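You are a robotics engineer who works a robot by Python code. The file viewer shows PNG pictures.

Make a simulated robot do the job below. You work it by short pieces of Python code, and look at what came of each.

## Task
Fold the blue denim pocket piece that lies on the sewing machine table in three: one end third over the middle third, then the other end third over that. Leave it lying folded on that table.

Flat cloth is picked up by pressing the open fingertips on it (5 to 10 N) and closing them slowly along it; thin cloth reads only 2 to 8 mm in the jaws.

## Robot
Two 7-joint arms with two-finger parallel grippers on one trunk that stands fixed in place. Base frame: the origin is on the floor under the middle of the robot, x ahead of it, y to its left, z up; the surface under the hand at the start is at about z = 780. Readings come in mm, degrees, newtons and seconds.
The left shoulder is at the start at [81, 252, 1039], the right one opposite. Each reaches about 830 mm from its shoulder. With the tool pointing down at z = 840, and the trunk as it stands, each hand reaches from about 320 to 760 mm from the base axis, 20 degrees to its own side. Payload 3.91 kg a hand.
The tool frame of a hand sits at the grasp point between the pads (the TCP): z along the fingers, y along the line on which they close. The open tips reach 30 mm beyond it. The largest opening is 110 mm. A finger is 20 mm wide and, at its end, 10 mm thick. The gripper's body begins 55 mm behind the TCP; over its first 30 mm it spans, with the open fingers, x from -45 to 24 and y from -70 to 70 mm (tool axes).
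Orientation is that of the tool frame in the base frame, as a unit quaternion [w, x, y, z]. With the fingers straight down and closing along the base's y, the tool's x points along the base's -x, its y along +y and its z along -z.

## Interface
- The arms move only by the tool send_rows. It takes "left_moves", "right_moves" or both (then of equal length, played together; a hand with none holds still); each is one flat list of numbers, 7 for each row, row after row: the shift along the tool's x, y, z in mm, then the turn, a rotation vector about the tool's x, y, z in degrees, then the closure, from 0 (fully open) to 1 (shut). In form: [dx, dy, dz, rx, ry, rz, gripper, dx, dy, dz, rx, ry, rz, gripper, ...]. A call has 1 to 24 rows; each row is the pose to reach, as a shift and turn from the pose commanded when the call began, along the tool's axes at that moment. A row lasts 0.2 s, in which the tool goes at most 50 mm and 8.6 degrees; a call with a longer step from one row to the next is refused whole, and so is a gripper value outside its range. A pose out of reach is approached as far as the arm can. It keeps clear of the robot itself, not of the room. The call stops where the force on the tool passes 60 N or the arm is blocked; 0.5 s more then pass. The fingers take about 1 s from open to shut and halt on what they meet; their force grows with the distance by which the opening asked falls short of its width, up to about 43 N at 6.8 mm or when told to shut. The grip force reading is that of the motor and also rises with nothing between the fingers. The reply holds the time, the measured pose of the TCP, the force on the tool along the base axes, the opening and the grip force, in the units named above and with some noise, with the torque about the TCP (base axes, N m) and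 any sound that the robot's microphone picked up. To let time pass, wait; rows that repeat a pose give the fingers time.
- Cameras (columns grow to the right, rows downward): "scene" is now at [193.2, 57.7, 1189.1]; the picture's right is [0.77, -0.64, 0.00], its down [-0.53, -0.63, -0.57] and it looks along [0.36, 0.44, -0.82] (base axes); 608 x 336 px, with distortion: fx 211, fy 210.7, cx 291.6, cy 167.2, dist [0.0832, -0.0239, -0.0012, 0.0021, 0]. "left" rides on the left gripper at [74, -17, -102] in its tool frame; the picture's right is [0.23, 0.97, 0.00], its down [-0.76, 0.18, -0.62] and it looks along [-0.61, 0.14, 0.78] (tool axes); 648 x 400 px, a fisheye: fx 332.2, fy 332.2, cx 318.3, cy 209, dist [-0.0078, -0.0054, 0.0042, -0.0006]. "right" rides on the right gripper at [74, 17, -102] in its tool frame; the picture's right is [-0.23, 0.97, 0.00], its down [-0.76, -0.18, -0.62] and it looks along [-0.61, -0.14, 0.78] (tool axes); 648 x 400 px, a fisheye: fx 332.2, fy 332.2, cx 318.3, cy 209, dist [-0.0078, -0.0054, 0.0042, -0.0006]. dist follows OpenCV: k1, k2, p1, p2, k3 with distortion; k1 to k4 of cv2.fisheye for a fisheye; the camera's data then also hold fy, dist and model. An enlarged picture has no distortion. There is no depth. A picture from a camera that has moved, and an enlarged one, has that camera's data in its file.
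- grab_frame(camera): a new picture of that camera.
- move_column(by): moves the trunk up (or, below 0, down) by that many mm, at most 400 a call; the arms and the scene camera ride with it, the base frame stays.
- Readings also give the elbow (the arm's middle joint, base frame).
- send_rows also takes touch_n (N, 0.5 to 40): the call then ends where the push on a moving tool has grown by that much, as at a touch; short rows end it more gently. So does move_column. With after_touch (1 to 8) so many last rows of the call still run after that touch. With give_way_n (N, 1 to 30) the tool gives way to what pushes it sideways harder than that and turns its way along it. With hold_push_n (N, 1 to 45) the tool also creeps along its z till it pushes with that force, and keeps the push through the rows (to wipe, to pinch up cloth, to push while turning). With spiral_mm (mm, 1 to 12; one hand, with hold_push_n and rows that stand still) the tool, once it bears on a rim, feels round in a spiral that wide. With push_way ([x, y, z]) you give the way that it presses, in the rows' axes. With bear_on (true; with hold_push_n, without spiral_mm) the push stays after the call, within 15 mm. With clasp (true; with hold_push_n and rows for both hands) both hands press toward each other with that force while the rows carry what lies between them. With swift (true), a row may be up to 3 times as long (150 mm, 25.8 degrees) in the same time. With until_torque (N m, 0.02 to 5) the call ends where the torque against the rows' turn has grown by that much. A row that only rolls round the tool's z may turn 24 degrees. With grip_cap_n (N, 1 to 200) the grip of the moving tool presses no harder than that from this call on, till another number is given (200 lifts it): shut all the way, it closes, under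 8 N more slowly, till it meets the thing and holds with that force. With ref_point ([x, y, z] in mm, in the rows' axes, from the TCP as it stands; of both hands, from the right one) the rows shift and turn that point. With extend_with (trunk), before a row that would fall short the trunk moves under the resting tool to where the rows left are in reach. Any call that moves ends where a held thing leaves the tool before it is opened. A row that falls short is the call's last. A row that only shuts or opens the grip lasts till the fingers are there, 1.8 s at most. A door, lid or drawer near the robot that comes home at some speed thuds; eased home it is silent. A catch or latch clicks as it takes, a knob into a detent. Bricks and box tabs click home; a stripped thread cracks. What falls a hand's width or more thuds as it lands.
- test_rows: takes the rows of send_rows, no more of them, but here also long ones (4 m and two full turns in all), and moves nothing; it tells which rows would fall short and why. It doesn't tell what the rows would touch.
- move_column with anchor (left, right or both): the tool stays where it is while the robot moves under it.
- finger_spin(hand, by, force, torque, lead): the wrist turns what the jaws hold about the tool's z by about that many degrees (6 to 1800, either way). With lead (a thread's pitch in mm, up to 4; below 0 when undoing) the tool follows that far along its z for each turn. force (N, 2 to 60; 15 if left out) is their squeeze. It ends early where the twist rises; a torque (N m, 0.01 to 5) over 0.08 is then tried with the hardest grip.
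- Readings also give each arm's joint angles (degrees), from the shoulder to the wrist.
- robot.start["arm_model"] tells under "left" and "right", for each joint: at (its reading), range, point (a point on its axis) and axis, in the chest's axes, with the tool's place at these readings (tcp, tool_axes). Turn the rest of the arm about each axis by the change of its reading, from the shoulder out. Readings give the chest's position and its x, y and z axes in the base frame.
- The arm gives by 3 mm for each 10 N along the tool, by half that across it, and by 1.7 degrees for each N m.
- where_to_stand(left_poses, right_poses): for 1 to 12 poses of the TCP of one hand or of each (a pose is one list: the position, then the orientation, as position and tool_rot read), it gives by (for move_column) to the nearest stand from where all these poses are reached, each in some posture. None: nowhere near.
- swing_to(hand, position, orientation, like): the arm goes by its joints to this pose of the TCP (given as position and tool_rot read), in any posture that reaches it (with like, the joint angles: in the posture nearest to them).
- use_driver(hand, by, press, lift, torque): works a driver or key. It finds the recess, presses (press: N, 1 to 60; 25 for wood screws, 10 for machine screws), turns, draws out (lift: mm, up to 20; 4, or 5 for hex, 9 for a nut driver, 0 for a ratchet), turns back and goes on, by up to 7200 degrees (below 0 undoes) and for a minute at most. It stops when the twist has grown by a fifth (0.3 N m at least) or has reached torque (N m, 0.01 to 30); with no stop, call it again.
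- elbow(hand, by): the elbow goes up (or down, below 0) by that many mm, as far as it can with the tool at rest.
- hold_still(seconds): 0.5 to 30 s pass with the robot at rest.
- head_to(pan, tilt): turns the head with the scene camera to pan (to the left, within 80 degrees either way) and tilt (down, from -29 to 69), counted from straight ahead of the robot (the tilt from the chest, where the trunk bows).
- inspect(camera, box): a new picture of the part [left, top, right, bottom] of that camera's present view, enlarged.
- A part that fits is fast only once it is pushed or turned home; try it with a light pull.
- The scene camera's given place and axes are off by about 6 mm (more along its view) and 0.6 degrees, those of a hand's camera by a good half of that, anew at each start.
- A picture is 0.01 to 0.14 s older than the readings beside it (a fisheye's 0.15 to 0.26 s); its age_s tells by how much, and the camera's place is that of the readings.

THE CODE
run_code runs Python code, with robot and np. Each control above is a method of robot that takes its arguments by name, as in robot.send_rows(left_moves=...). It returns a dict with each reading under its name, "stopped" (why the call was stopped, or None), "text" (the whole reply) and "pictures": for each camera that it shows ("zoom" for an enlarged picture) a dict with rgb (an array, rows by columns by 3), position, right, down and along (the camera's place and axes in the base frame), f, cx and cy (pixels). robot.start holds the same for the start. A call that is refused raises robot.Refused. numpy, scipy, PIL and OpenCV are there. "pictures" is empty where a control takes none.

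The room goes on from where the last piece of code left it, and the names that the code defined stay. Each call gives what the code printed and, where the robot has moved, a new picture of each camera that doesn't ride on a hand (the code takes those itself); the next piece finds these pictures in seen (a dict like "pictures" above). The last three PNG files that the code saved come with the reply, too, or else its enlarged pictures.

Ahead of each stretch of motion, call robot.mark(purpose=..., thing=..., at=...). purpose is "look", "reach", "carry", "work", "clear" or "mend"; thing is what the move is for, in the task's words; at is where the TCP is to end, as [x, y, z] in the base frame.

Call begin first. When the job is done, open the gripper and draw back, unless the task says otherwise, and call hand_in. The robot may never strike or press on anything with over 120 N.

Request:
begin()

```text
The code runs in /workdir/runs/start0.
time_s: 0.0
left_position: [437.4, 408.2, 991.3]
left_tool_rot: [0.0, -0.001, 1.0, 0.0]
left_contact_force: [0.3, 0.6, -0.3]
left_moment: [-0.03, -0.01, 0.0]
left_finger_gap: 110.0
left_grip_force: 0.1
left_joint angles: [10.6, 114.3, 34.0, 110.4, 113.8, -90.2, 32.3]
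left_elbow: [164.0, 550.0, 1169.6]
right_position: [497.8, 27.8, 988.7]
right_tool_rot: [0.0, -0.001, 1.0, 0.0]
right_contact_force: [0.2, 0.9, -0.5]
right_moment: [0.01, 0.03, 0.0]
right_finger_gap: 109.9
right_grip_force: 0.1
right_joint angles: [135.4, 6.5, -80.9, 82.5, -79.5, 101.7, -101.9]
right_elbow: [405.1, -259.2, 1109.7]
trunk travel left (down, up): [-300.0, 214.0]
chest position: [63.9, -0.6, 1050.9]
chest axes: [[0.8328, 0.0003, -0.5536], [-0.0004, 1.0, 0.0], [0.5536, 0.0002, 0.8328]]
head pan, tilt: [50.2, 55.4]
at 0 s; pictures: scene
```

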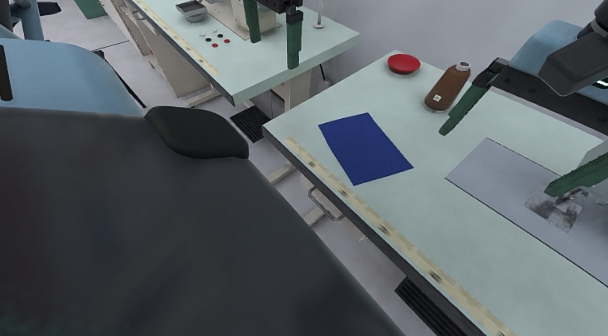

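```python
from PIL import Image
import cv2
print(robot.start.keys())
s=robot.start['pictures']['scene']
print({k:v for k,v in s.items() if k!='rgb'})
z=robot.inspect(camera='scene',box=[290,90,440,200])
print(z['text'])
Z=z['pictures']['zoom']; print({k:v for k,v in Z.items() if k!='rgb'}, Z['rgb'].shape)
Image.fromarray(Z['rgb']).save('z.png')
L=robot.grab_frame(camera='left'); R=robot.grab_frame(camera='right')
Image.fromarray(L['pictures']['left']['rgb']).save('l.png');Image.fromarray(R['pictures']['right']['rgb']).save('r.png')
print({k:v for k,v in L['pictures']['left'].items() if k!='rgb'})
print({k:v for k,v in R['pictures']['right'].items() if k!='rgb'})
print(robot.start['arm_model'])
```

```text
dict_keys(['stopped', 'text', 'time_s', 'left_position', 'left_tool_rot', 'left_contact_force', 'left_moment', 'left_finger_gap', 'left_grip_force', 'left_joint angles', 'left_elbow', 'right_position', 'right_tool_rot', 'right_contact_force', 'right_moment', 'right_finger_gap', 'right_grip_force', 'right_joint angles', 'right_elbow', 'trunk travel left (down, up)', 'chest position', 'chest axes', 'head pan, tilt', 'pictures', 'arm_model'])
{'position': array([ 193.2,   57.7, 1189.1]), 'right': array([ 0.7687, -0.6396,  0.    ]), 'down': array([-0.5267, -0.633 , -0.5673]), 'along': array([ 0.3629,  0.4361, -0.8235]), 'f': 211.0, 'cx': 291.6, 'cy': 167.2, 'fy': 210.7, 'dist': array([ 0.0832, -0.0239, -0.0012,  0.0021,  0.    ]), 'model': 'radial', 'age_s': 0.033}
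3.05 times; it has an f, cx and cy of its own
{'position': array([ 193.2,   57.7, 1189.1]), 'right': array([ 0.7687, -0.6396,  0.    ]), 'down': array([-0.5267, -0.633 , -0.5673]), 'along': array([ 0.3629,  0.4361, -0.8235]), 'f': 642.8, 'cx': 88.7, 'cy': 232.7, 'age_s': 0.033} (333, 608, 3)
{'position': array([ 364.6,  389.5, 1093.9]), 'right': array([-0.2277,  0.9738, -0.0013]), 'down': array([0.7612, 0.1788, 0.6233]), 'along': array([ 0.6072,  0.141 , -0.7819]), 'f': 332.2, 'cx': 318.3, 'cy': 209.0, 'fy': 332.2, 'dist': array([-0.0078, -0.0054,  0.0042, -0.0006]), 'model': 'fisheye', 'age_s': 0.237}
{'position': array([ 423.7,   43.4, 1091.2]), 'right': array([0.2275, 0.9738, 0.0015]), 'down': array([ 0.7612, -0.1787,  0.6235]), 'along': array([ 0.6074, -0.1407, -0.7819]), 'f': 332.2, 'cx': 318.3, 'cy': 209.0, 'fy': 332.2, 'dist': array([-0.0078, -0.0054,  0.0042, -0.0006]), 'model': 'fisheye', 'age_s': 0.207}
{'left': {'at': [10.58, 114.26, 33.98, 110.38, 113.83, -90.21, 32.26], 'range': [[-66.0, 170.0], [-23.0, 147.0], [-147.0, 147.0], [2.0, 144.0], [-164.0, 164.0], [-115.0, 115.0], [-172.0, 172.0]], 'point': [[20.0, 182.0, 0.0], [20.0, 252.0, 0.0], [12.5, 343.0, 40.3], [16.5, 548.5, 154.0], [91.0, 519.4, 218.5], [237.8, 408.1, 317.1], [268.3, 408.2, 271.3]], 'axis': [[0.0, -1.0, 0.0], [0.983, 0.0, 0.1836], [0.0754, -0.9117, -0.4038], [0.6882, 0.3407, -0.6405], [-0.7027, 0.5327, -0.4717], [-0.4432, -0.8463, -0.2956], [-0.554, -0.0006, 0.8325]], 'slides': [False, False, False, False, False, False, False], 'tcp': [343.1, 408.2, 158.9], 'tool_axes': [[-0.8325, -0.0013, -0.554], [-0.0014, 1.0, -0.0002], [0.554, 0.0006, -0.8325]]}, 'right': {'at': [135.41, 6.46, -80.88, 82.46, -79.55, 101.69, -101.93], 'range': [[-66.0, 170.0], [-23.0, 147.0], [-147.0, 147.0], [2.0, 144.0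], [-164.0, 164.0], [-115.0, 115.0], [-172.0, 172.0]], 'point': [[20.0, -182.0, 0.0], [20.0, -252.0, 0.0], [89.6, -263.2, 70.7], [251.1, -260.0, 241.2], [277.6, -173.1, 289.2], [289.5, 27.0, 348.0], [319.9, 27.1, 302.2]], 'axis': [[0.0, -1.0, 0.0], [0.7122, 0.0, -0.702], [0.6975, -0.1125, 0.7077], [-0.7157, -0.1574, 0.6804], [0.057, 0.9579, 0.2816], [-0.8144, 0.2077, -0.5419], [0.554, 0.0002, -0.8325]], 'slides': [False, False, False, False, False, False, False], 'tcp': [394.7, 27.1, 189.8], 'tool_axes': [[-0.8325, 0.0011, -0.554], [0.0008, 1.0, 0.0007], [0.554, 0.0002, -0.8325]]}}
at 0 s; pictures: z.png, l.png, r.png
```

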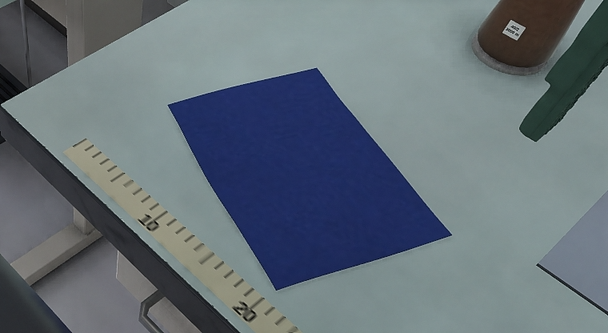

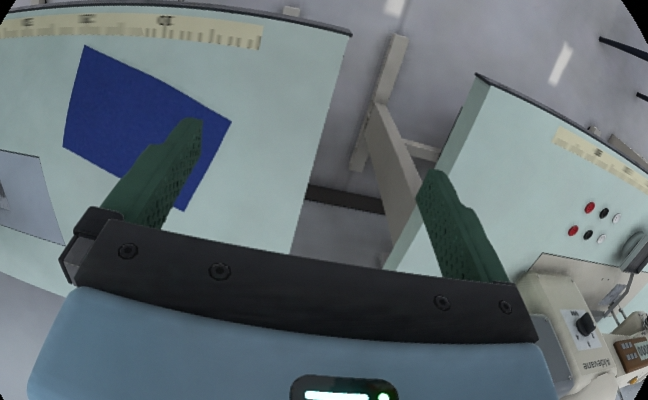

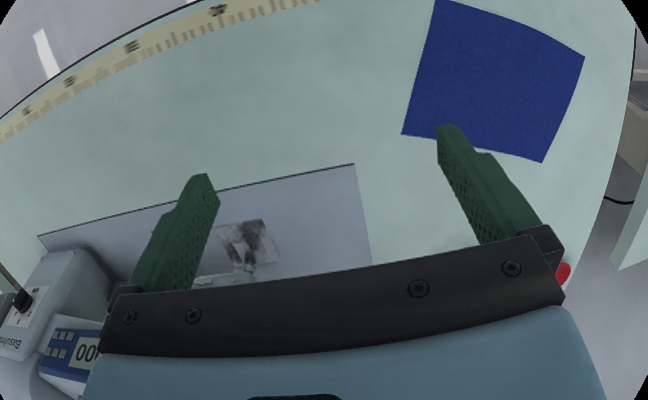

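```python
def ray(P,uv):
    uv=np.array(uv,float).reshape(-1,1,2)
    K=np.array([[P['f'],0,P['cx']],[0,P.get('fy',P['f']),P['cy']],[0,0,1]])
    m=P.get('model')
    if m=='fisheye': n=cv2.fisheye.undistortPoints(uv,K,np.array(P['dist']))
    elif m=='radial': n=cv2.undistortPoints(uv,K,np.array(P['dist']))
    else: n=cv2.undistortPoints(uv,K,None)
    n=n.reshape(-1,2)
    d=n[:,0:1]*P['right']+n[:,1:2]*P['down']+P['along']
    return d/np.linalg.norm(d,axis=1,keepdims=True)
def onz(P,uv,z):
    d=ray(P,uv); t=(z-P['position'][2])/d[:,2]
    return P['position']+d*t[:,None]
def proj(P,X):
    X=np.array(X,float).reshape(-1,3)-P['position']
    c=np.stack([X@P['right'],X@P['down'],X@P['along']],1)
    K=np.array([[P['f'],0,P['cx']],[0,P.get('fy',P['f']),P['cy']],[0,0,1]])
    m=P.get('model')
    if m=='fisheye':
        r=np.hypot(c[:,0],c[:,1]); th=np.arctan2(r,c[:,2]); k=P['dist']
        td=th*(1+k[0]*th**2+k[1]*th**4+k[2]*th**6+k[3]*th**8)
        s=td/np.maximum(r,1e-9)
        return np.stack([K[0,0]*c[:,0]*s+K[0,2],K[1,1]*c[:,1]*s+K[1,2]],1)
    x=c[:,0]/c[:,2];y=c[:,1]/c[:,2]
    if m=='radial':
        k1,k2,p1,p2,k3=P['dist'];r2=x*x+y*y;f=1+k1*r2+k2*r2*r2+k3*r2**3
        x,y=x*f+2*p1*x*y+p2*(r2+2*x*x),y*f+p1*(r2+2*y*y)+2*p2*x*y
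    return np.stack([K[0,0]*x+K[0,2],K[1,1]*y+K[1,2]],1)
def tri(obs):
    A=np.zeros((3,3));b=np.zeros(3)
    for P,uv in obs:
        d=ray(P,uv)[0];M=np.eye(3)-np.outer(d,d);A+=M;b+=M@P['position']
    X=np.linalg.solve(A,b)
    return X,[round(float(np.linalg.norm(np.cross(X-P['position'],ray(P,uv)[0]))),1) for P,uv in obs]
def top(P,z=780,xr=(250,700),yr=(-50,450),s=2,grid=True):
    xs=np.arange(xr[1],xr[0],-1/s);ys=np.arange(yr[1],yr[0],-1/s)
    Y,X=np.meshgrid(ys,xs)
    uv=proj(P,np.stack([X.ravel(),Y.ravel(),np.full(X.size,z)],1)).astype(np.float32)
    im=cv2.remap(P['rgb'],uv[:,0].reshape(X.shape),uv[:,1].reshape(X.shape),cv2.INTER_LINEAR).copy()
    if grid:
        for x in range(int(np.ceil(xr[0]/50)*50),int(xr[1]),50):
            r=int((xr[1]-x)*s);cv2.line(im,(0,r),(12,r),(255,0,0),1);cv2.putText(im,str(x),(14,r+4),0,.4,(255,0,0))
            for y in range(int(np.ceil(yr[0]/50)*50),int(yr[1]),50):
                cv2.drawMarker(im,(int((yr[1]-y)*s),r),(255,128,0),cv2.MARKER_CROSS,6)
        for y in range(int(np.ceil(yr[0]/50)*50),int(yr[1]),50):
            c=int((yr[1]-y)*s);cv2.line(im,(c,0),(c,12),(255,0,0),1);cv2.putText(im,str(y),(c-12,24),0,.4,(255,0,0))
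    return im
PL=L['pictures']['left'];PR=R['pictures']['right']
obs={'nearleft':[(Z,(168,104.5)),(PL,(231.5,122)),(PR,(585,57))],
'farleft':[(Z,(317.5,68)),(PL,(184,211.5)),(PR,(542,163))],
'farright':[(Z,(452,235)),(PL,(62.5,147)),(PR,(401,133.5))],
'nearright':[(Z,(276,290)),(PL,(85,45))]}
for k,o in obs.items():
    print(k,tri(o),[onz(P,uv,780).round(1) for P,uv in o])
Image.fromarray(top(s)).save('t.png')
Image.fromarray(np.hstack([top(PL,xr=(280,600),yr=(50,400),s=1.6),top(PR,xr=(280,600),yr=(50,400),s=1.6)])).save('t2.png')
```

```text
nearleft (array([516.44182137, 333.00678516, 781.97396001]), [1.8, 1.4, 2.0]) [array([[517.3, 336.1, 780. ]]), array([[516.3, 331.8, 780. ]]), array([[519. , 334.2, 780. ]])]
farleft (array([653.2551294 , 278.8330054 , 782.99278156]), [1.3, 2.9, 1.7]) [array([[658.6, 281.3, 780. ]]), array([[652. , 278.4, 780. ]]), array([[657.6, 281.7, 780. ]])]
farright (array([586.08456288,  94.31135415, 779.74900841]), [1.4, 1.7, 0.8]) [array([[587.4,  93.6, 780. ]]), array([[583.8,  95.8, 780. ]]), array([[586.6,  94.9, 780. ]])]
nearright (array([447.05453389, 148.73556896, 777.69764067]), [0.2, 0.2]) [array([[445.9, 148.2, 780. ]]), array([[446.2, 150.6, 780. ]])]
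at 0 s; pictures: t.png, t2.png
```

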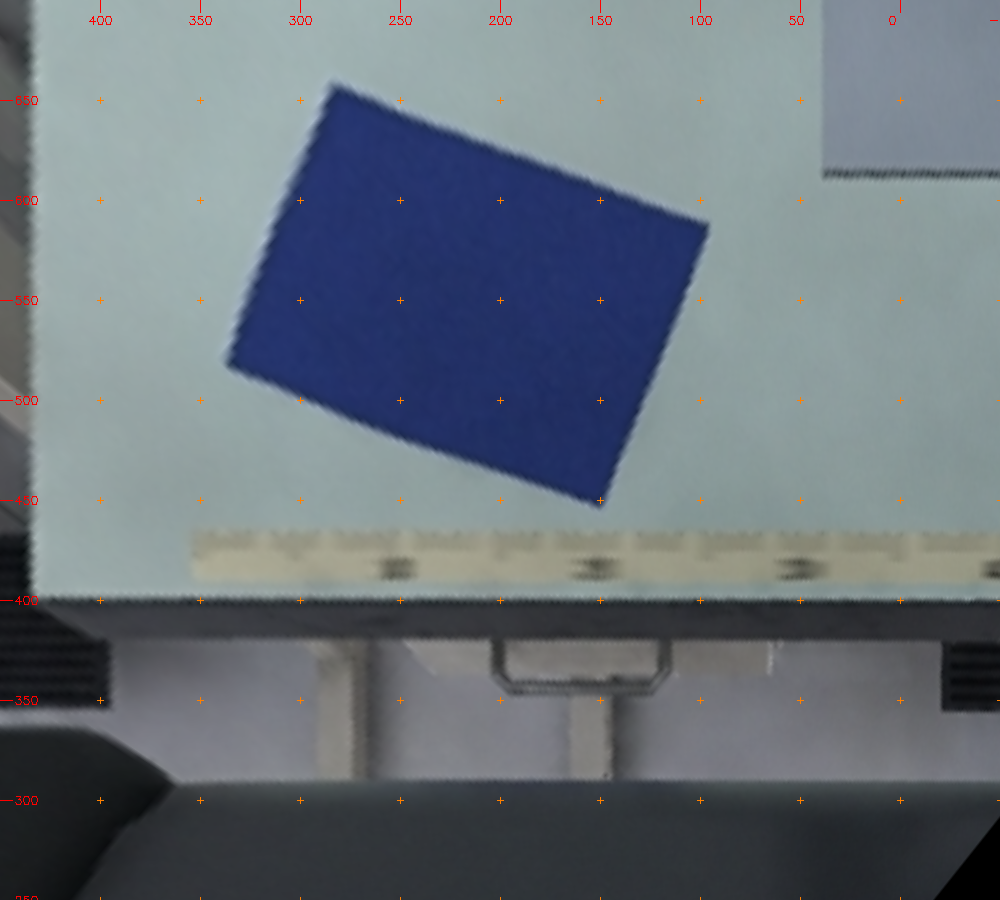

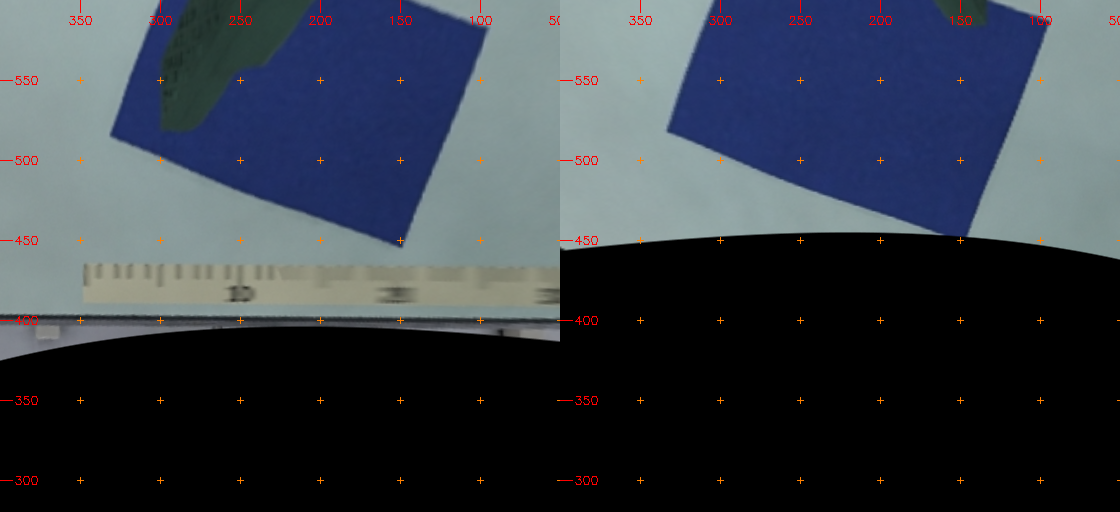

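```python
z1=robot.inspect(camera='left',box=[55,30,255,160]);z2=robot.inspect(camera='right',box=[390,0,600,170]);z3=robot.inspect(camera='scene',box=[340,145,420,195])
for i,zz in enumerate([z1,z2,z3]):
    print(zz['text']);Image.fromarray(zz['pictures']['zoom']['rgb']).save(f'z{i}.png')
print(onz(s,[(440,108),(404,68),(560,205)],780))
print(onz(PR,[(250,243),(243,272),(100,300)],780))
```

```text
1.94 times; it has an f, cx and cy of its own
1.58 times; it has an f, cx and cy of its own
6.68 times; it has an f, cx and cy of its own
[[ 817.46149037  164.4767195   780.        ]
 [ 912.72455131  343.2214055   780.        ]
 [ 719.29364557 -131.89348353  780.        ]]
[[ 701.0048011  -114.20116163  780.        ]
 [ 755.03073847 -146.61700788  780.        ]
 [ 791.66711348 -488.18908737  780.        ]]
at 0 s; pictures: z0.png, z1.png, z2.png
```

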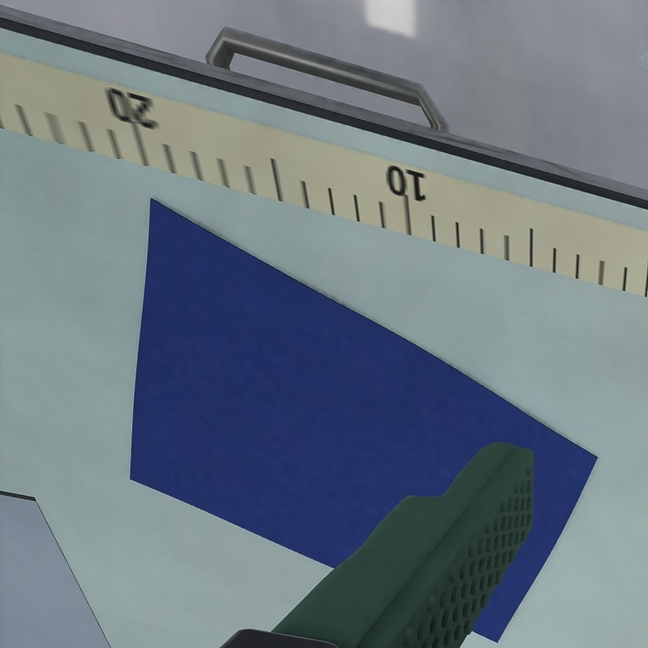

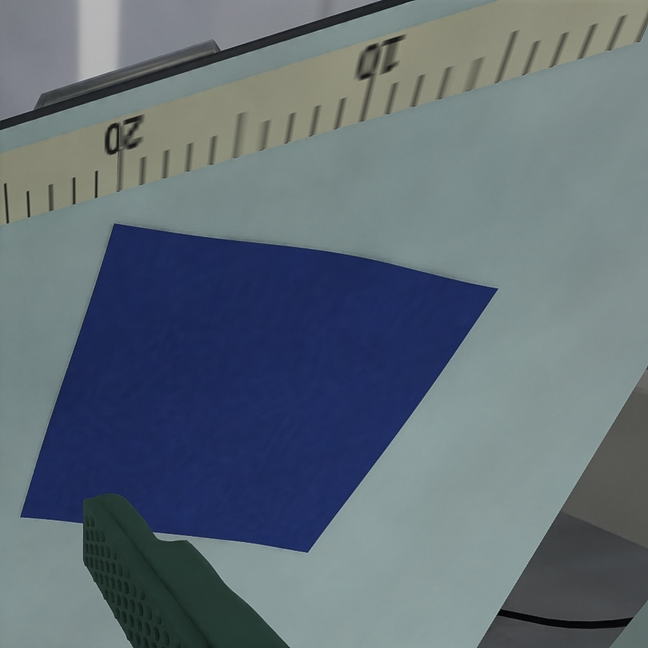

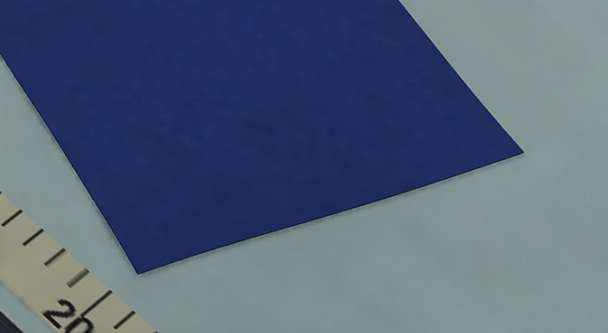

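```python
from scipy.spatial.transform import Rotation as Rot, Slerp
def blue(rgb):
    a=rgb.astype(float);return (a[...,2]-0.5*(a[...,0]+a[...,1]))/(a.sum(2)/3+15)
def outline(P,z=781):
    g=blue(P['rgb']);m=(cv2.GaussianBlur(g,(0,0),0.7)>0.35).astype(np.uint8)
    cs,_=cv2.findContours(m,cv2.RETR_EXTERNAL,cv2.CHAIN_APPROX_NONE)
    c=max(cs,key=cv2.contourArea)[:,0,:]
    return onz(P,c,z),c
C0=np.array([551.,214.,780.]);ang=np.radians(20.6)
U=np.array([np.sin(ang),np.cos(ang),0]);V=np.array([np.cos(ang),-np.sin(ang),0]);UP=np.array([0,0,1.])
def uvc(X): X=np.array(X)-C0;return np.stack([X@U,X@V,X[...,2]],-1)
from PIL import ImageDraw
im=Image.new('RGB',(1100,900),'white');d=ImageDraw.Draw(im)
for P,col in [(Z,'red'),(z1['pictures']['zoom'],'green'),(z2['pictures']['zoom'],'blue')]:
    X,c=outline(P);q=uvc(X)
    for a in q: d.point((550-5*a[0],450-5*a[1]),col)
    print(col,q[:,0].min(),q[:,0].max(),q[:,1].min(),q[:,1].max())
for u in range(-100,101,20): d.line((550-5*u,440,550-5*u,460),'black');d.text((550-5*u,465),str(u),'black')
im.save('o.png')
def Rq(q): return Rot.from_quat([q[1],q[2],q[3],q[0]])
def qR(R): q=R.as_quat();return [q[3],q[0],q[1],q[2]]
R0=Rot.from_matrix(np.stack([-V,U,-UP],1))
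def lean(deg): # body leans toward +U for deg>0
    return Rot.from_rotvec(np.radians(deg)*np.cross(UP,U))*R0
def tcp(u,v,h,deg): # tip-centre at (u,v,h)
    R=lean(deg);return C0+u*U+v*V+h*UP-30*R.as_matrix()[:,2],R
def rows(p0,Ra,poses):
    out=[]
    for p,R,g in poses:
        out+=list(Ra.inv().apply(np.array(p)-p0))+list(np.degrees((Ra.inv()*R).as_rotvec()))+[g]
    return [float(x) for x in out]
st=robot.start
for hand in ['left','right']:
    p0=np.array(st[hand+'_position']);Ra=Rq(st[hand+'_tool_rot'])
    for sg in (1,-1):
        ps=[(*tcp(sg*80,0,60,0),.7),(*tcp(sg*80,0,0,0),.7),(*tcp(sg*40,0,45,-sg*25),1),(*tcp(-sg*10,0,15,-sg*42),1),(*tcp(-sg*60,0,50,-sg*42),1)]
        r=robot.test_rows(**{hand+'_moves':rows(p0,Ra,ps)});print(hand,sg,r['text'])
```

```text
red -100.49888002669486 103.7335812008426 -78.90117038894701 75.61892214085033
green -99.44007590004856 99.572984362385 -78.87799532602871 72.35052345579955
blue -99.5402059877928 102.15446075287869 -75.49525284522714 76.10229459362493
left 1 left hand would fall short: row 4, 5 (row 4: joint 2 at its end (1 is at the shoulder); short by 51.0 mm and 13.0 degrees; the last pose is in reach with the trunk moved by 100.0 mm; with extend_with the robot looks for a place from which the rows are in reach)
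left -1 every row is in reach
right 1 right hand would fall short: row 1, 2, 3 (row 1: the arm would meet the robot's body; short by 194.0 mm and 13.0 degrees; another posture of the arm reaches the last pose; with extend_with the robot looks for a place from which the rows are in reach)
right -1 right hand would fall short: row 3, 4, 5 (row 3: the arm would meet the robot's body; short by 65.0 mm and 24.0 degrees; no clear posture reaches the last pose from here; with extend_with the robot looks for a place from which the rows are in reach)
at 0 s; pictures: scene, o.png
```

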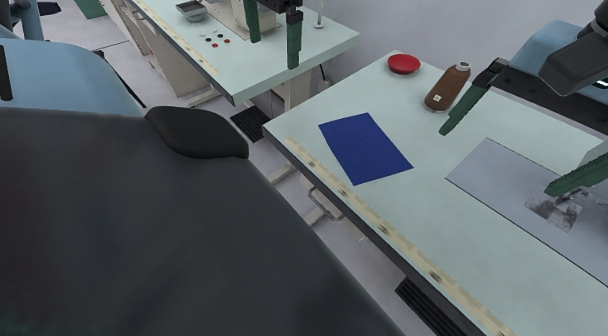

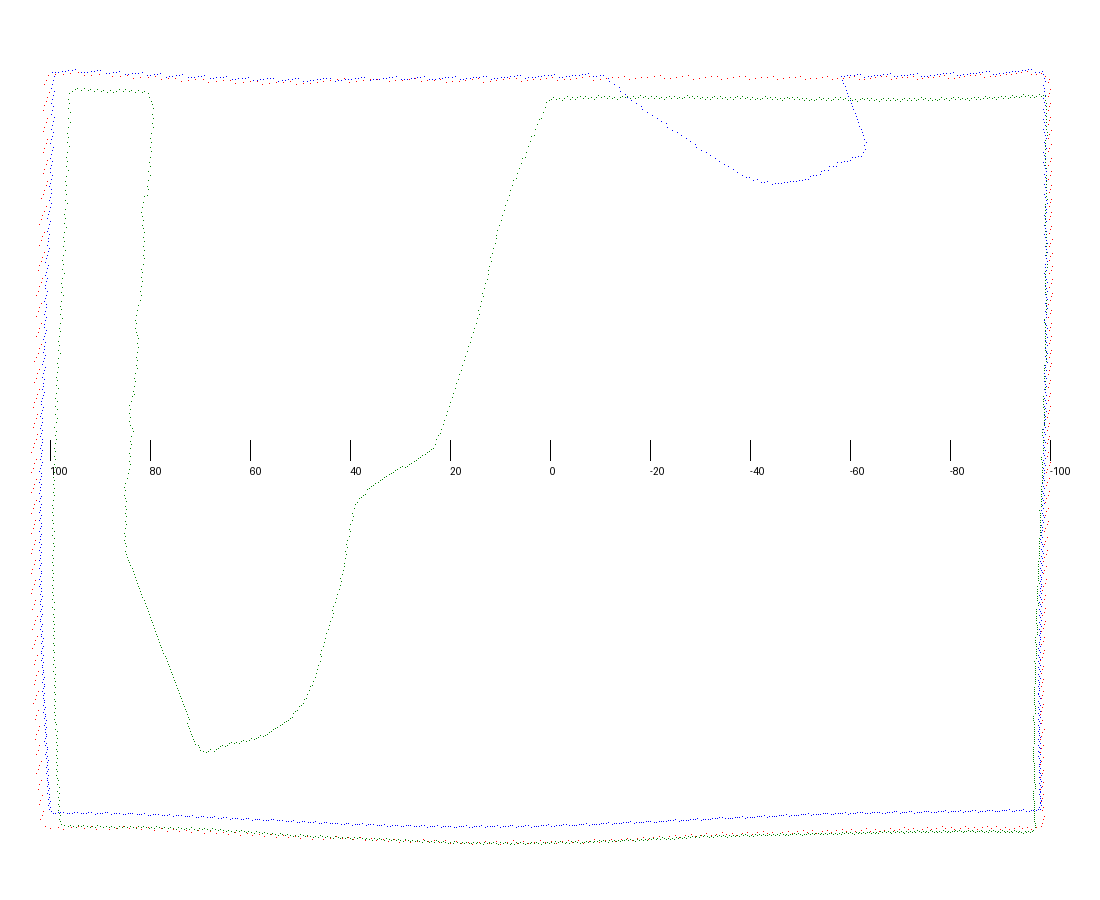

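```python
import time
hand='left';p0=np.array(st[hand+'_position']);Ra=Rq(st[hand+'_tool_rot'])
for ln in (20,25,30,35,40):
    ps=[(*tcp(80,0,60,0),.7),(*tcp(80,0,0,0),.7),(*tcp(50,0,40,-ln*.6),1),(*tcp(10,0,20,-ln),1),(*tcp(-20,0,55,-ln),.7),(*tcp(-70,0,40,0),.7)]
    r=robot.test_rows(left_moves=rows(p0,Ra,ps));print(ln,r['text'])
print(r.keys())
```

```text
20 left hand would fall short: row 5, 6 (row 5: joint 2 at its end (1 is at the shoulder); short by 20.0 mm and 0.0 degrees; another posture of the arm reaches the last pose; with extend_with the robot looks for a place from which the rows are in reach)
25 left hand would fall short: row 4, 5, 6 (row 4: joint 2 at its end (1 is at the shoulder); short by 3.0 mm and 1.0 degrees; another posture of the arm reaches the last pose; with extend_with the robot looks for a place from which the rows are in reach)
30 left hand would fall short: row 4, 5, 6 (row 4: joint 2 at its end (1 is at the shoulder); short by 15.0 mm and 3.0 degrees; another posture of the arm reaches the last pose; with extend_with the robot looks for a place from which the rows are in reach)
35 left hand would fall short: row 4, 5, 6 (row 4: joint 2 at its end (1 is at the shoulder); short by 24.0 mm and 6.0 degrees; another posture of the arm reaches the last pose; with extend_with the robot looks for a place from which the rows are in reach)
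40 left hand would fall short: row 4, 5, 6 (row 4: joint 2 at its end (1 is at the shoulder); short by 31.0 mm and 9.0 degrees; another posture of the arm reaches the last pose; with extend_with the robot looks for a place from which the rows are in reach)
dict_keys(['stopped', 'text', 'left hand would fall short', 'pictures'])
at 0 s; pictures: scene
```

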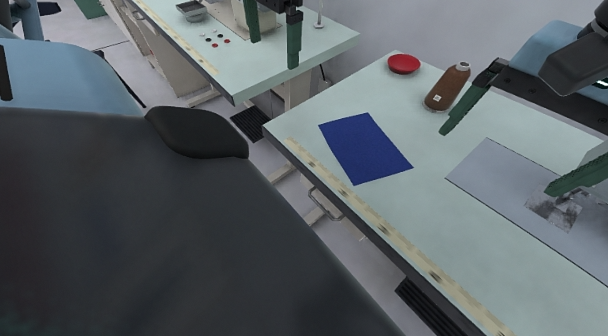

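```python
from scipy.optimize import least_squares
AM=robot.start['arm_model']
CH=(np.array(st['chest position']),np.array(st['chest axes']).T)
def fk(q,hand='left',ch=None,full=False):
    ch=ch or CH;m=AM[hand];R=np.eye(3);t=np.zeros(3);pts=[]
    for i in range(7):
        a=np.array(m['axis'][i]);a=a/np.linalg.norm(a);p=np.array(m['point'][i])
        pts.append(ch[0]+ch[1]@(R@p+t))
        Ri=Rot.from_rotvec(a*np.radians(q[i]-m['at'][i])).as_matrix()
        t=t+R@(p-Ri@p);R=R@Ri
    P=ch[0]+ch[1]@(R@np.array(m['tcp'])+t);M=ch[1]@R@np.array(m['tool_axes']).T
    return (P,M,np.array(pts)) if full else (P,M)
q0=np.array(st['left_joint angles']);print(fk(q0,full=True))
rng=np.array(AM['left']['range'])
def ik(p,R,qi,ez=None,w=0.02):
    def f(q):
        P,M,pts=fk(q,full=True)
        e=list(P-p)+list(200*(Rot.from_matrix(M).inv()*R).as_rotvec())+list(w*(q-qi))
        if ez is not None:e.append(0.3*(pts[3][2]-ez))
        return e
    r=least_squares(f,np.clip(qi,rng[:,0]+1,rng[:,1]-1),bounds=(rng[:,0],rng[:,1]));P,M,pts=fk(r.x,full=True)
    return r.x,np.linalg.norm(P-p),pts[3]
for name,a in [('pinchL',(80,0,0,0)),('relL',(10,0,20,-35)),('outL',(-20,0,55,-30)),('pinchR',(-80,0,0,0)),('relR',(-10,0,20,35))]:
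    print(name);q=q0
    for ez in (1200,1150,1100,1050,1000,950):
        q,e,el=ik(*tcp(*a),q,ez);print('  ',ez,q.round(0),round(e,1),el.round(0))
```

```text
(array([437.54703418, 407.60960739, 993.57833345]), array([[-0.99999896, -0.00165337,  0.00147436],
       [-0.00163519,  0.99999845,  0.00161212],
       [-0.00147628,  0.00161937, -0.99999832]]), array([[  80.4832    ,  181.406     , 1039.828     ],
       [  80.4552    ,  251.406     , 1039.828     ],
       [  96.49456001,  342.38317429, 1077.60591025],
       [ 162.7093896 ,  547.82599497, 1170.24558093],
       [ 260.44390898,  518.68217163, 1182.75225207],
       [ 437.24733986,  407.31726715, 1183.62097283],
       [ 437.34654157,  407.47295452, 1128.59413289]]))
pinchL
   1200 [-27. 147.  34.  90. 120. -55.  14.] 3.6 [ 343.  419. 1162.]
   1150 [-29. 146.  38.  88. 118. -58.  15.] 0.0 [ 345.  423. 1150.]
   1100 [-40. 138.  57.  88. 104. -70.  20.] 0.0 [ 339.  455. 1100.]
   1050 [-53. 134.  78.  88.  93. -80.  21.] 0.0 [ 334.  469. 1050.]
   1000 [-66. 134.  98.  88.  83. -90.  21.] 0.0 [ 330.  471. 1002.]
   950 [-66. 134.  97.  88.  83. -90.  21.] 0.6 [ 330.  470. 1002.]
relL
   1200 [-44. 147.  67. 107.  73. -93.  52.] 23.2 [ 370.  410. 1091.]
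   1150 [-48. 147.  71. 106.  71. -97.  52.] 19.7 [ 373.  409. 1074.]
   1100 [ -52.  147.   76.  105.   68. -101.   50.] 16.5 [ 375.  408. 1053.]
   1050 [ -58.  147.   83.  105.   64. -106.   49.] 14.1 [ 375.  408. 1029.]
   1000 [ -64.  147.   90.  104.   59. -111.   46.] 13.2 [ 373.  408. 1001.]
   950 [ -66.  147.   93.  104.   57. -112.   45.] 13.4 [372. 408. 992.]
outL
   1200 [-42. 147.  71. 108.  80. -94.  52.] 24.2 [ 368.  409. 1106.]
   1150 [-46. 147.  76. 108.  77. -98.  52.] 21.3 [ 371.  408. 1088.]
   1100 [ -50.  147.   81.  107.   74. -102.   51.] 18.9 [ 374.  408. 1066.]
   1050 [ -56.  147.   88.  107.   71. -107.   49.] 17.8 [ 376.  408. 1042.]
   1000 [ -61.  147.   94.  107.   66. -111.   48.] 18.2 [ 375.  408. 1017.]
   950 [ -66.  147.  100.  107.   63. -115.   46.] 20.0 [372. 408. 996.]
pinchR
   1200 [-39. 147.  61. 104. 100. -65.  45.] 14.6 [ 365.  411. 1114.]
   1150 [-42. 147.  65. 103.  98. -69.  46.] 10.1 [ 369.  410. 1099.]
   1100 [-47. 147.  71. 102.  95. -74.  46.] 5.5 [ 373.  409. 1078.]
   1050 [-54. 147.  80. 100.  91. -81.  46.] 0.9 [ 375.  408. 1048.]
   1000 [-65. 147.  94. 100.  83. -91.  46.] 0.0 [ 373.  409. 1000.]
   950 [-66. 147.  96. 100.  82. -92.  46.] 0.4 [372. 408. 994.]
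relR
   1200 [-29. 147.  32.  85. 164. -57. -16.] 3.4 [ 347.  420. 1150.]
   1150 [-30. 146.  33.  83. 164. -58. -16.] 0.5 [ 348.  422. 1143.]
   1100 [-39. 139.  51.  83. 147. -63.  -5.] 0.0 [ 339.  454. 1100.]
   1050 [-52. 134.  73.  83. 131. -70.   4.] 0.0 [ 331.  472. 1050.]
   1000 [-66. 133.  95.  83. 118. -79.  10.] 0.0 [ 325.  476. 1001.]
   950 [-66. 133.  95.  83. 118. -79.  10.] 0.6 [ 325.  475. 1001.]
at 0 s; pictures: none, as the robot has not moved
```

```python
qb=np.array([127,46,-102,88,93,-80,21.])
for name,a in [('pre',(79,0,60,0)),('pinchL',(80,0,0,0)),('relL',(10,0,20,-35)),('outL',(-20,0,55,-30)),('pinchR',(-80,0,0,0)),('relR',(-10,0,20,35))]:
    print(name);q=qb
    for ez in (1150,1100,1050,1000):
        q,e,el=ik(*tcp(*a),q,ez);print('  ',ez,q.round(0),round(e,1),el.round(0))
qpre,e,el=ik(*tcp(79,0,70,0),qb,1080);print(qpre.round(1))
for t in np.linspace(0,1,11):
    P,M,pts=fk(q0+(qpre-q0)*t,full=True);print(round(t,1),P.round(0),M[:,2].round(2),pts[3].round(0))
```

```text
pre
   1150 [ 152.   40. -130.   89.  113.  -71.   17.] 0.0 [ 329.  446. 1150.]
   1100 [ 140.   45. -110.   89.  102.  -81.   20.] 0.0 [ 330.  466. 1100.]
   1050 [126.  46. -90.  89.  92. -92.  22.] 0.0 [ 331.  472. 1050.]
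   1000 [ 112.   45.  -70.   89.   82. -102.   21.] 0.0 [ 334.  466. 1000.]
pinchL
   1150 [ 151.   34. -142.   88.  118.  -58.   15.] 0.0 [ 345.  423. 1150.]
   1100 [ 140.   42. -123.   88.  104.  -70.   20.] 0.0 [ 339.  455. 1100.]
   1050 [ 127.   46. -102.   88.   93.  -80.   21.] 0.0 [ 334.  469. 1050.]
   1000 [114.  46. -82.  88.  83. -91.  21.] 0.0 [ 330.  471. 1000.]
relL
   1150 [ 147.   18. -132.  100.   87.  -82.   56.] 0.0 [ 386.  331. 1150.]
   1100 [ 137.   24. -118.  100.   78.  -94.   54.] 0.0 [ 390.  363. 1100.]
   1050 [ 127.   28. -104.  100.   69. -104.   51.] 0.0 [ 389.  380. 1050.]
   1000 [ 116.   29.  -91.  100.   59. -114.   46.] 0.0 [ 384.  386. 1000.]
outL
   1150 [ 147.   21. -122.  101.   89.  -88.   54.] 0.0 [ 381.  346. 1150.]
   1100 [ 136.   25. -109.  101.   81.  -99.   53.] 0.0 [ 388.  368. 1100.]
   1050 [ 126.   27.  -95.  101.   73. -109.   51.] 0.0 [ 390.  378. 1050.]
   1000 [ 119.   28.  -86.  101.   66. -115.   48.] 1.4 [ 388.  379. 1015.]
pinchR
   1150 [ 148.   24. -130.  100.  110.  -59.   42.] 0.0 [ 375.  365. 1150.]
   1100 [ 137.   30. -115.  100.   99.  -70.   45.] 0.0 [ 377.  392. 1100.]
   1050 [ 127.   33. -101.  100.   91.  -81.   46.] 0.0 [ 376.  406. 1050.]
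   1000 [115.  33. -86. 100.  83. -91.  46.] 0.0 [ 373.  409. 1000.]
relR
   1150 [ 150.   34. -147.   83.  164.  -58.  -16.] 0.5 [ 348.  422. 1143.]
   1100 [ 141.   41. -129.   83.  147.  -63.   -5.] 0.0 [ 339.  454. 1100.]
   1050 [ 128.   46. -107.   83.  131.  -70.    4.] 0.0 [ 331.  472. 1050.]
   1000 [114.  47. -85.  83. 118. -79.  10.] 0.0 [ 325.  476. 1000.]
[ 133.9   46.  -100.2   88.5   97.2  -87.4   21.1]
0.0 [438. 408. 994.] [ 0.  0. -1.] [ 163.  548. 1170.]
0.1 [427. 456. 980.] [ 0.03 -0.07 -1.  ] [ 128.  566. 1143.]
0.2 [419. 486. 954.] [ 0.06 -0.16 -0.99] [ 108.  578. 1106.]
0.3 [421. 494. 920.] [ 0.07 -0.25 -0.97] [ 105.  584. 1065.]
0.4 [433. 481. 886.] [ 0.06 -0.34 -0.94] [ 118.  583. 1028.]
0.5 [455. 451. 859.] [ 0.03 -0.4  -0.92] [146. 576. 998.]
0.6 [481. 411. 842.] [-0.01 -0.42 -0.91] [184. 564. 983.]
0.7 [508. 367. 836.] [-0.04 -0.39 -0.92] [227. 546. 983.]
0.8 [533. 328. 841.] [-0.07 -0.31 -0.95] [ 270.  524. 1000.]
0.9 [556. 300. 855.] [-0.05 -0.18 -0.98] [ 305.  498. 1034.]
1.0 [579. 288. 880.] [ 0. -0. -1.] [ 330.  470. 1080.]
at 0 s; pictures: none, as the robot has not moved
```

```python
for h in (90,110,130):
  for ez in (1050,1100):
    qp,e,el=ik(*tcp(79,0,h,0),qb,ez);lo=[];ym=[]
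    for t in np.linspace(0,1,41):
        P,M=fk(q0+(qp-q0)*t);lo.append(min((P+M@np.array([0,sy*65,30]))[2] for sy in(-1,1)));ym.append(P[1])
    print(h,ez,qp.round(0),round(min(lo)),round(max(ym)))
pr=np.array(st['right_position']);Rr=Rq(st['right_tool_rot'])
print(robot.test_rows(right_moves=rows(pr,Rr,[(pr+np.array([-30,-130,0]),Rr,0)]))['text'])
```

```text
90 1050 [125.  46. -84.  88.  91. -97.  22.] 801 501
90 1100 [ 139.   45. -104.   88.  101.  -87.   20.] 792 491
110 1050 [ 125.   45.  -80.   87.   90. -101.   21.] 813 503
110 1100 [ 138.   45. -100.   87.  100.  -91.   21.] 804 493
130 1050 [ 124.   44.  -75.   86.   89. -105.   21.] 824 505
130 1100 [138.  45. -96.  86. 100. -95.  20.] 816 495
every row is in reach
at 0 s; pictures: scene
```

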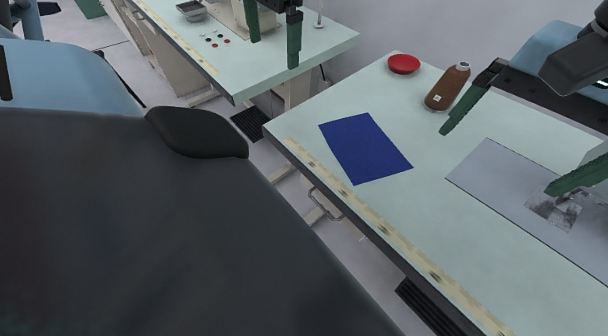

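```python
qp,e,el=ik(*tcp(79,0,130,0),qb,1050)
p,R=tcp(79,0,130,0)
robot.mark(purpose='reach',thing='left end of the blue denim pocket piece',at=[float(x) for x in tcp(79,0,0,0)[0]])
r=robot.swing_to(hand='left',position=[float(x) for x in p],orientation=[float(x) for x in qR(R)],like=[float(x) for x in qp])
print(r['text']);last=r
def shot(cam,name=None,box=None):
    P=(robot.inspect(camera=cam,box=box)['pictures']['zoom'] if box else robot.grab_frame(camera=cam)['pictures'][cam])
    if name:Image.fromarray(P['rgb']).save(name)
    return P
P1=shot('left','l.png')
X,c=outline(P1);q=uvc(X)
im=Image.new('RGB',(1100,900),'white');d=ImageDraw.Draw(im)
for a in q: d.point((550-5*a[0],450-5*a[1]),'blue')
for u in range(-100,101,20): d.line((550-5*u,440,550-5*u,460),'black');d.text((550-5*u,465),str(u),'black')
im.save('o.png')
m=(abs(q[:,1])<15);print(q[m&(q[:,0]>90)].mean(0),q[m&(q[:,0]<-90)].mean(0))
```

```text
time_s: 4.7
left_position: [578.2, 287.6, 941.2]
left_tool_rot: [0.0, 0.179, 0.984, -0.003]
left_contact_force: [0.0, 0.2, 0.2]
left_moment: [0.0, -0.02, 0.03]
left_finger_gap: 110.0
left_grip_force: 0.1
left_joint angles: [122.8, 44.0, -72.0, 86.3, 88.3, -107.1, 21.4]
left_elbow: [339.7, 462.1, 1040.0]
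right_position: [497.8, 27.7, 988.9]
right_tool_rot: [0.0, -0.001, 1.0, 0.0]
right_contact_force: [-0.2, 0.5, 0.7]
right_moment: [0.0, 0.02, 0.01]
right_finger_gap: 109.9
right_grip_force: 0.0
right_joint angles: [135.8, 6.4, -80.7, 82.3, -79.4, 102.0, -101.9]
right_elbow: [405.8, -257.1, 1113.7]
trunk travel left (down, up): [-300.0, 214.0]
chest position: [64.0, -0.9, 1047.0]
chest axes: [[0.8313, 0.0, -0.5558], [0.0, 1.0, 0.0], [0.5558, 0.0, 0.8313]]
head pan, tilt: [50.2, 55.4]
[9.98016146e+01 8.54733227e-02 1.00000000e+00] [-97.26843592  -0.259333     1.        ]
at 5 s; pictures: scene, l.png, o.png
```

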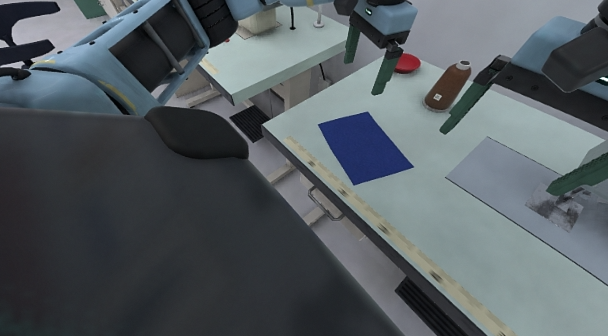

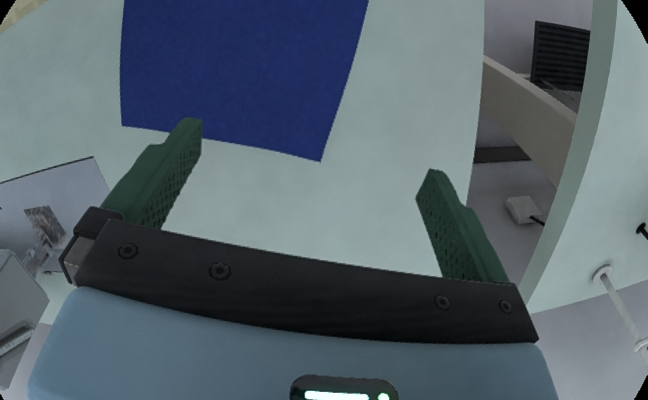

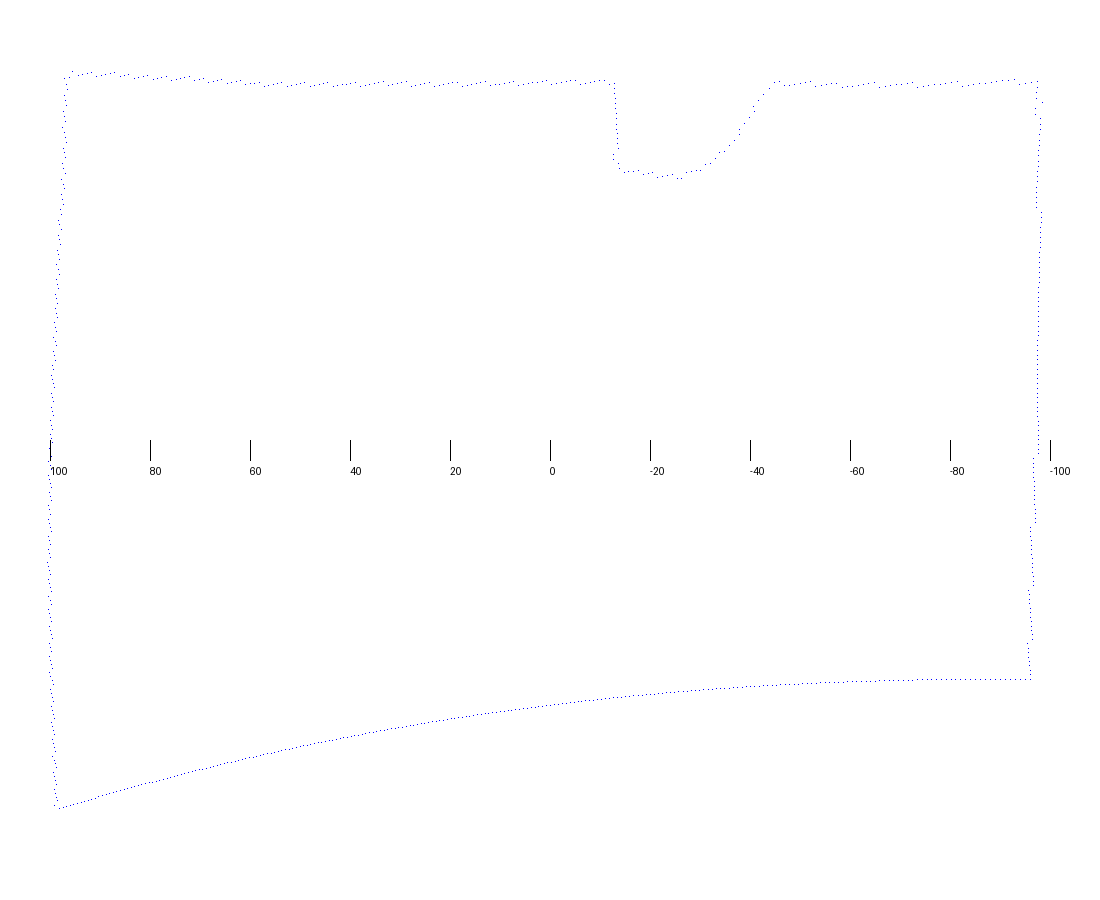

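```python
def cl(g): return float(np.clip(1-g/110,0,1))
def now(hand='left'): return np.array(last[hand+'_position']),Rq(last[hand+'_tool_rot'])
def tipnow():
    p,R=now();t=p+30*R.as_matrix()[:,2];return uvc(t).round(1)
def brief(r):
    print({k:r[k] for k in r if k in('stopped','time_s') or (k.startswith('left_'))});print('tip uvh',tipnow())
def ease(n): t=np.arange(1,n+1)/n;return t*t*(3-2*t)
p0,Ra=now();pr,Rr=now('right')
p1,R1=tcp(78.5,0,9,0);n=8
sl=Slerp([0,1],Rot.concatenate([Ra,R1]))
LM=rows(p0,Ra,[(p0+(p1-p0)*t,sl(t),cl(110-80*min(1,(i+1)/6))) for i,t in enumerate(ease(n))])
RM=rows(pr,Rr,[(pr+np.array([-30,-130,0])*t,Rr,0) for t in ease(n)])
last=robot.send_rows(left_moves=LM,right_moves=RM);brief(last)
P2=shot('left','l.png');shot('left','lz.png',[220,60,420,260]);shot('right','r.png');
```

```text
{'stopped': None, 'time_s': 6.8, 'left_position': [579.3, 289.4, 816.2], 'left_tool_rot': [0.001, 0.177, 0.984, 0.003], 'left_contact_force': [0.3, 0.5, 0.3], 'left_moment': [-0.02, -0.02, -0.02], 'left_finger_gap': 30.3, 'left_grip_force': 0.0, 'left_joint angles': [112.2, 45.7, -78.3, 88.3, 81.7, -93.3, 21.1], 'left_elbow': [329.7, 472.4, 992.8]}
tip uvh [80.7 -0.   6.2]
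at 7 s; pictures: scene, l.png, lz.png, r.png
```

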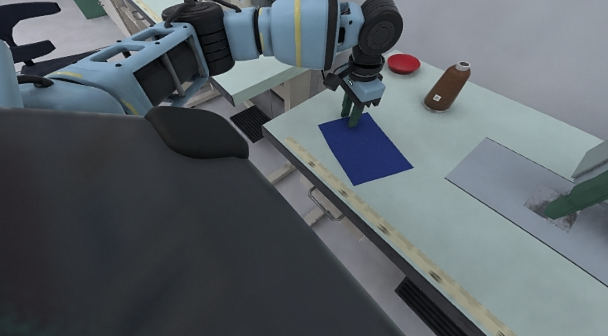

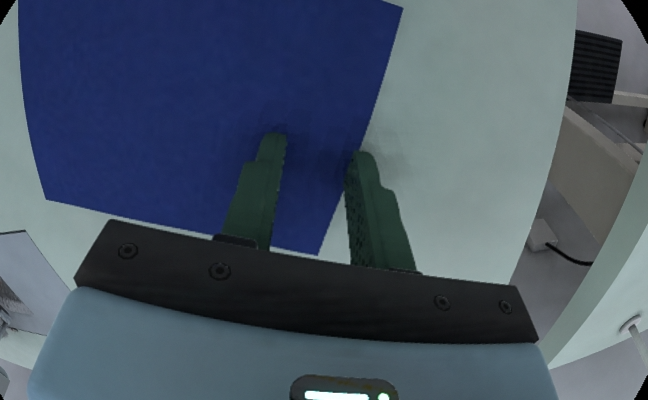

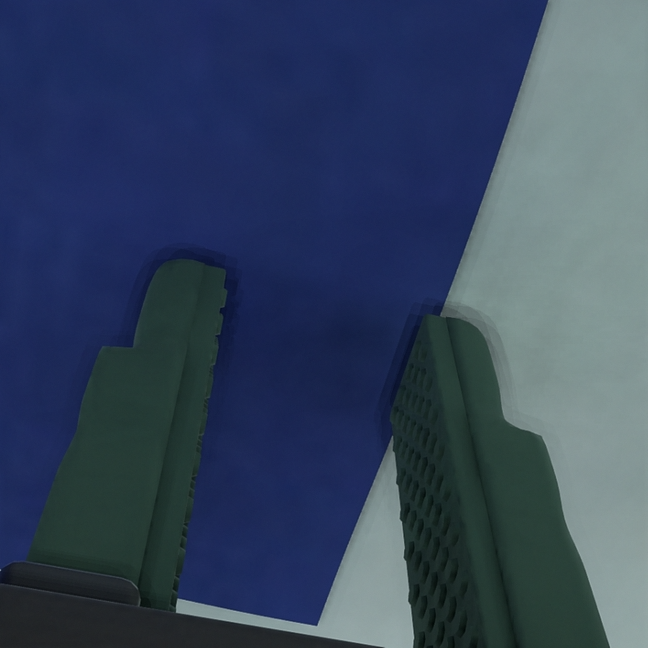

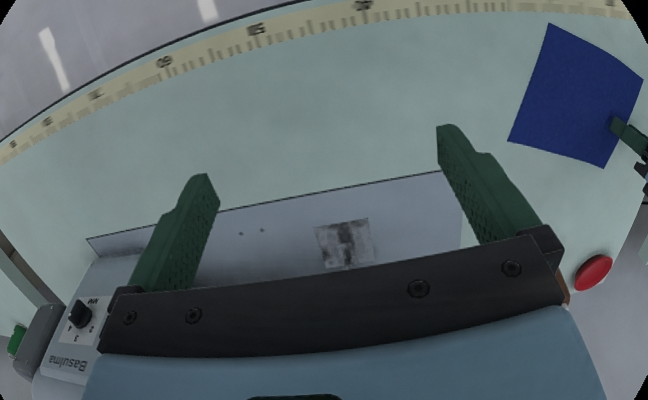

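```python
Pz=shot('left',None,[220,60,420,260])
p,R=now();M=R.as_matrix()
for sy in(-1,1):
    print([proj(Pz,p+M@np.array([sx,sy*15.15,30])).round(0) for sx in(-8,8)])
print(uvc(onz(Pz,[(548,0),(443,315),(390,438),(318,624)],781)))
print(uvc(onz(Pz,[(426,315),(226,268)],786.2)))
print(Pz['position'],P2['position'],last['text'])
```

```text
[array([[218., 363.]]), array([[236., 272.]])]
[array([[402., 399.]]), array([[431., 313.]])]
[[ 98.27598188 -52.27360316   1.        ]
 [ 99.07457473  -5.57688886   1.        ]
 [ 97.45526876  19.46731613   1.        ]
 [ 95.92667957  67.84974603   1.        ]]
[[95.14114924 -7.56068489  6.2       ]
 [64.05061423 -8.31061253  6.2       ]]
[504.2 298.  918. ] [504.2 298.  918. ] time_s: 6.8
left_position: [579.3, 289.4, 816.2]
left_tool_rot: [0.001, 0.177, 0.984, 0.003]
left_contact_force: [0.3, 0.5, 0.3]
left_moment: [-0.02, -0.02, -0.02]
left_finger_gap: 30.3
left_grip_force: 0.0
left_joint angles: [112.2, 45.7, -78.3, 88.3, 81.7, -93.3, 21.1]
left_elbow: [329.7, 472.4, 992.8]
right_position: [467.5, -102.5, 991.0]
right_tool_rot: [0.0, -0.001, 1.0, 0.0]
right_contact_force: [-0.3, 0.5, -0.4]
right_moment: [0.01, -0.01, 0.0]
right_finger_gap: 109.9
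right_grip_force: 0.1
right_joint angles: [138.8, 29.6, -83.9, 104.9, -73.6, 99.5, -102.6]
right_elbow: [371.5, -390.6, 1119.9]
left joints allow a turn about the tool's z of: [190.0, -150.0]
right joints allow a turn about the tool's z of: [290.0, -70.0]
trunk travel left (down, up): [-300.0, 214.0]
chest position: [63.7, 0.7, 1050.2]
chest axes: [[0.8327, 0.0, -0.5537], [0.0, 1.0, 0.0001], [0.5537, -0.0001, 0.8327]]
head pan, tilt: [50.2, 55.4]
at 7 s; pictures: 029_zoom.png
```

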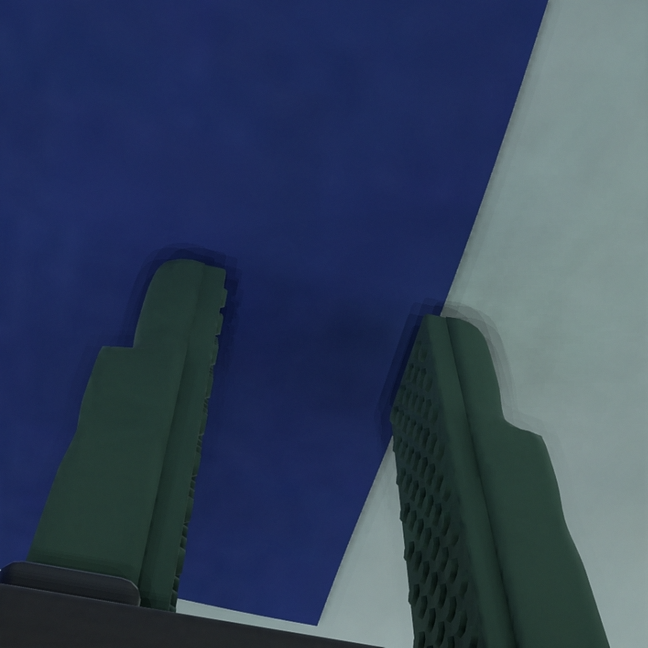

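```python
g=cl(30)
last=robot.send_rows(left_moves=[0,-3.5,3,0,0,0,g, 0,-3.5,6,0,0,0,g, 0,-3.5,8,0,0,0,g, 0,-3.5,10,0,0,0,g,0,-3.5,12,0,0,0,g],touch_n=3);brief(last)
shot('left','lz0.png',[220,60,420,260])
if last['stopped']:
    mv=[]
    for c in [g,g]+list(np.linspace(g,1,11)[1:]): mv+=[0,0,0,0,0,0,float(c)]
    last=robot.send_rows(left_moves=mv,hold_push_n=7);brief(last);print(last['text'][:300])
    shot('left','l.png');shot('left','lz.png',[220,60,420,260])
```

```text
{'stopped': "stopped in row 5 (left hand): the force on the tool changed by as much as was asked; the commanded pose now lies on the row's line, as far along as the tool got", 'time_s': 8.2, 'left_position': [578.5, 285.1, 811.8], 'left_tool_rot': [0.001, 0.177, 0.984, 0.003], 'left_contact_force': [0.9, 0.1, -0.1], 'left_moment': [-0.02, 0.02, 0.01], 'left_finger_gap': 30.3, 'left_grip_force': 0.0, 'left_joint angles': [111.5, 45.5, -78.3, 88.7, 81.3, -92.8, 21.7], 'left_elbow': [331.4, 469.6, 992.2]}
tip uvh [76.4  0.8  1.8]
{'stopped': None, 'time_s': 10.9, 'left_position': [578.4, 284.4, 811.1], 'left_tool_rot': [0.001, 0.178, 0.984, 0.001], 'left_contact_force': [0.4, 0.5, 7.4], 'left_mean force': [-0.26, 0.05, 6.48], 'left_moment': [-0.03, 0.01, 0.03], 'left_finger_gap': 7.7, 'left_grip_force': 35.7, 'left_joint angles': [111.3, 45.4, -78.1, 88.6, 81.1, -92.8, 21.5], 'left_elbow': [330.4, 468.9, 988.1]}
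tip uvh [75.6  0.9  1.1]
time_s: 10.9
left_position: [578.4, 284.4, 811.1]
left_tool_rot: [0.001, 0.178, 0.984, 0.001]
left_contact_force: [0.4, 0.5, 7.4]
left_mean force: [-0.26, 0.05, 6.48]
left_moment: [-0.03, 0.01, 0.03]
left_finger_gap: 7.7
left_grip_force: 35.7
left_joint angles: [111.3, 45.4, -78.1, 88.6, 81.1, -92.8
at 11 s; pictures: scene, lz0.png, l.png, lz.png
```

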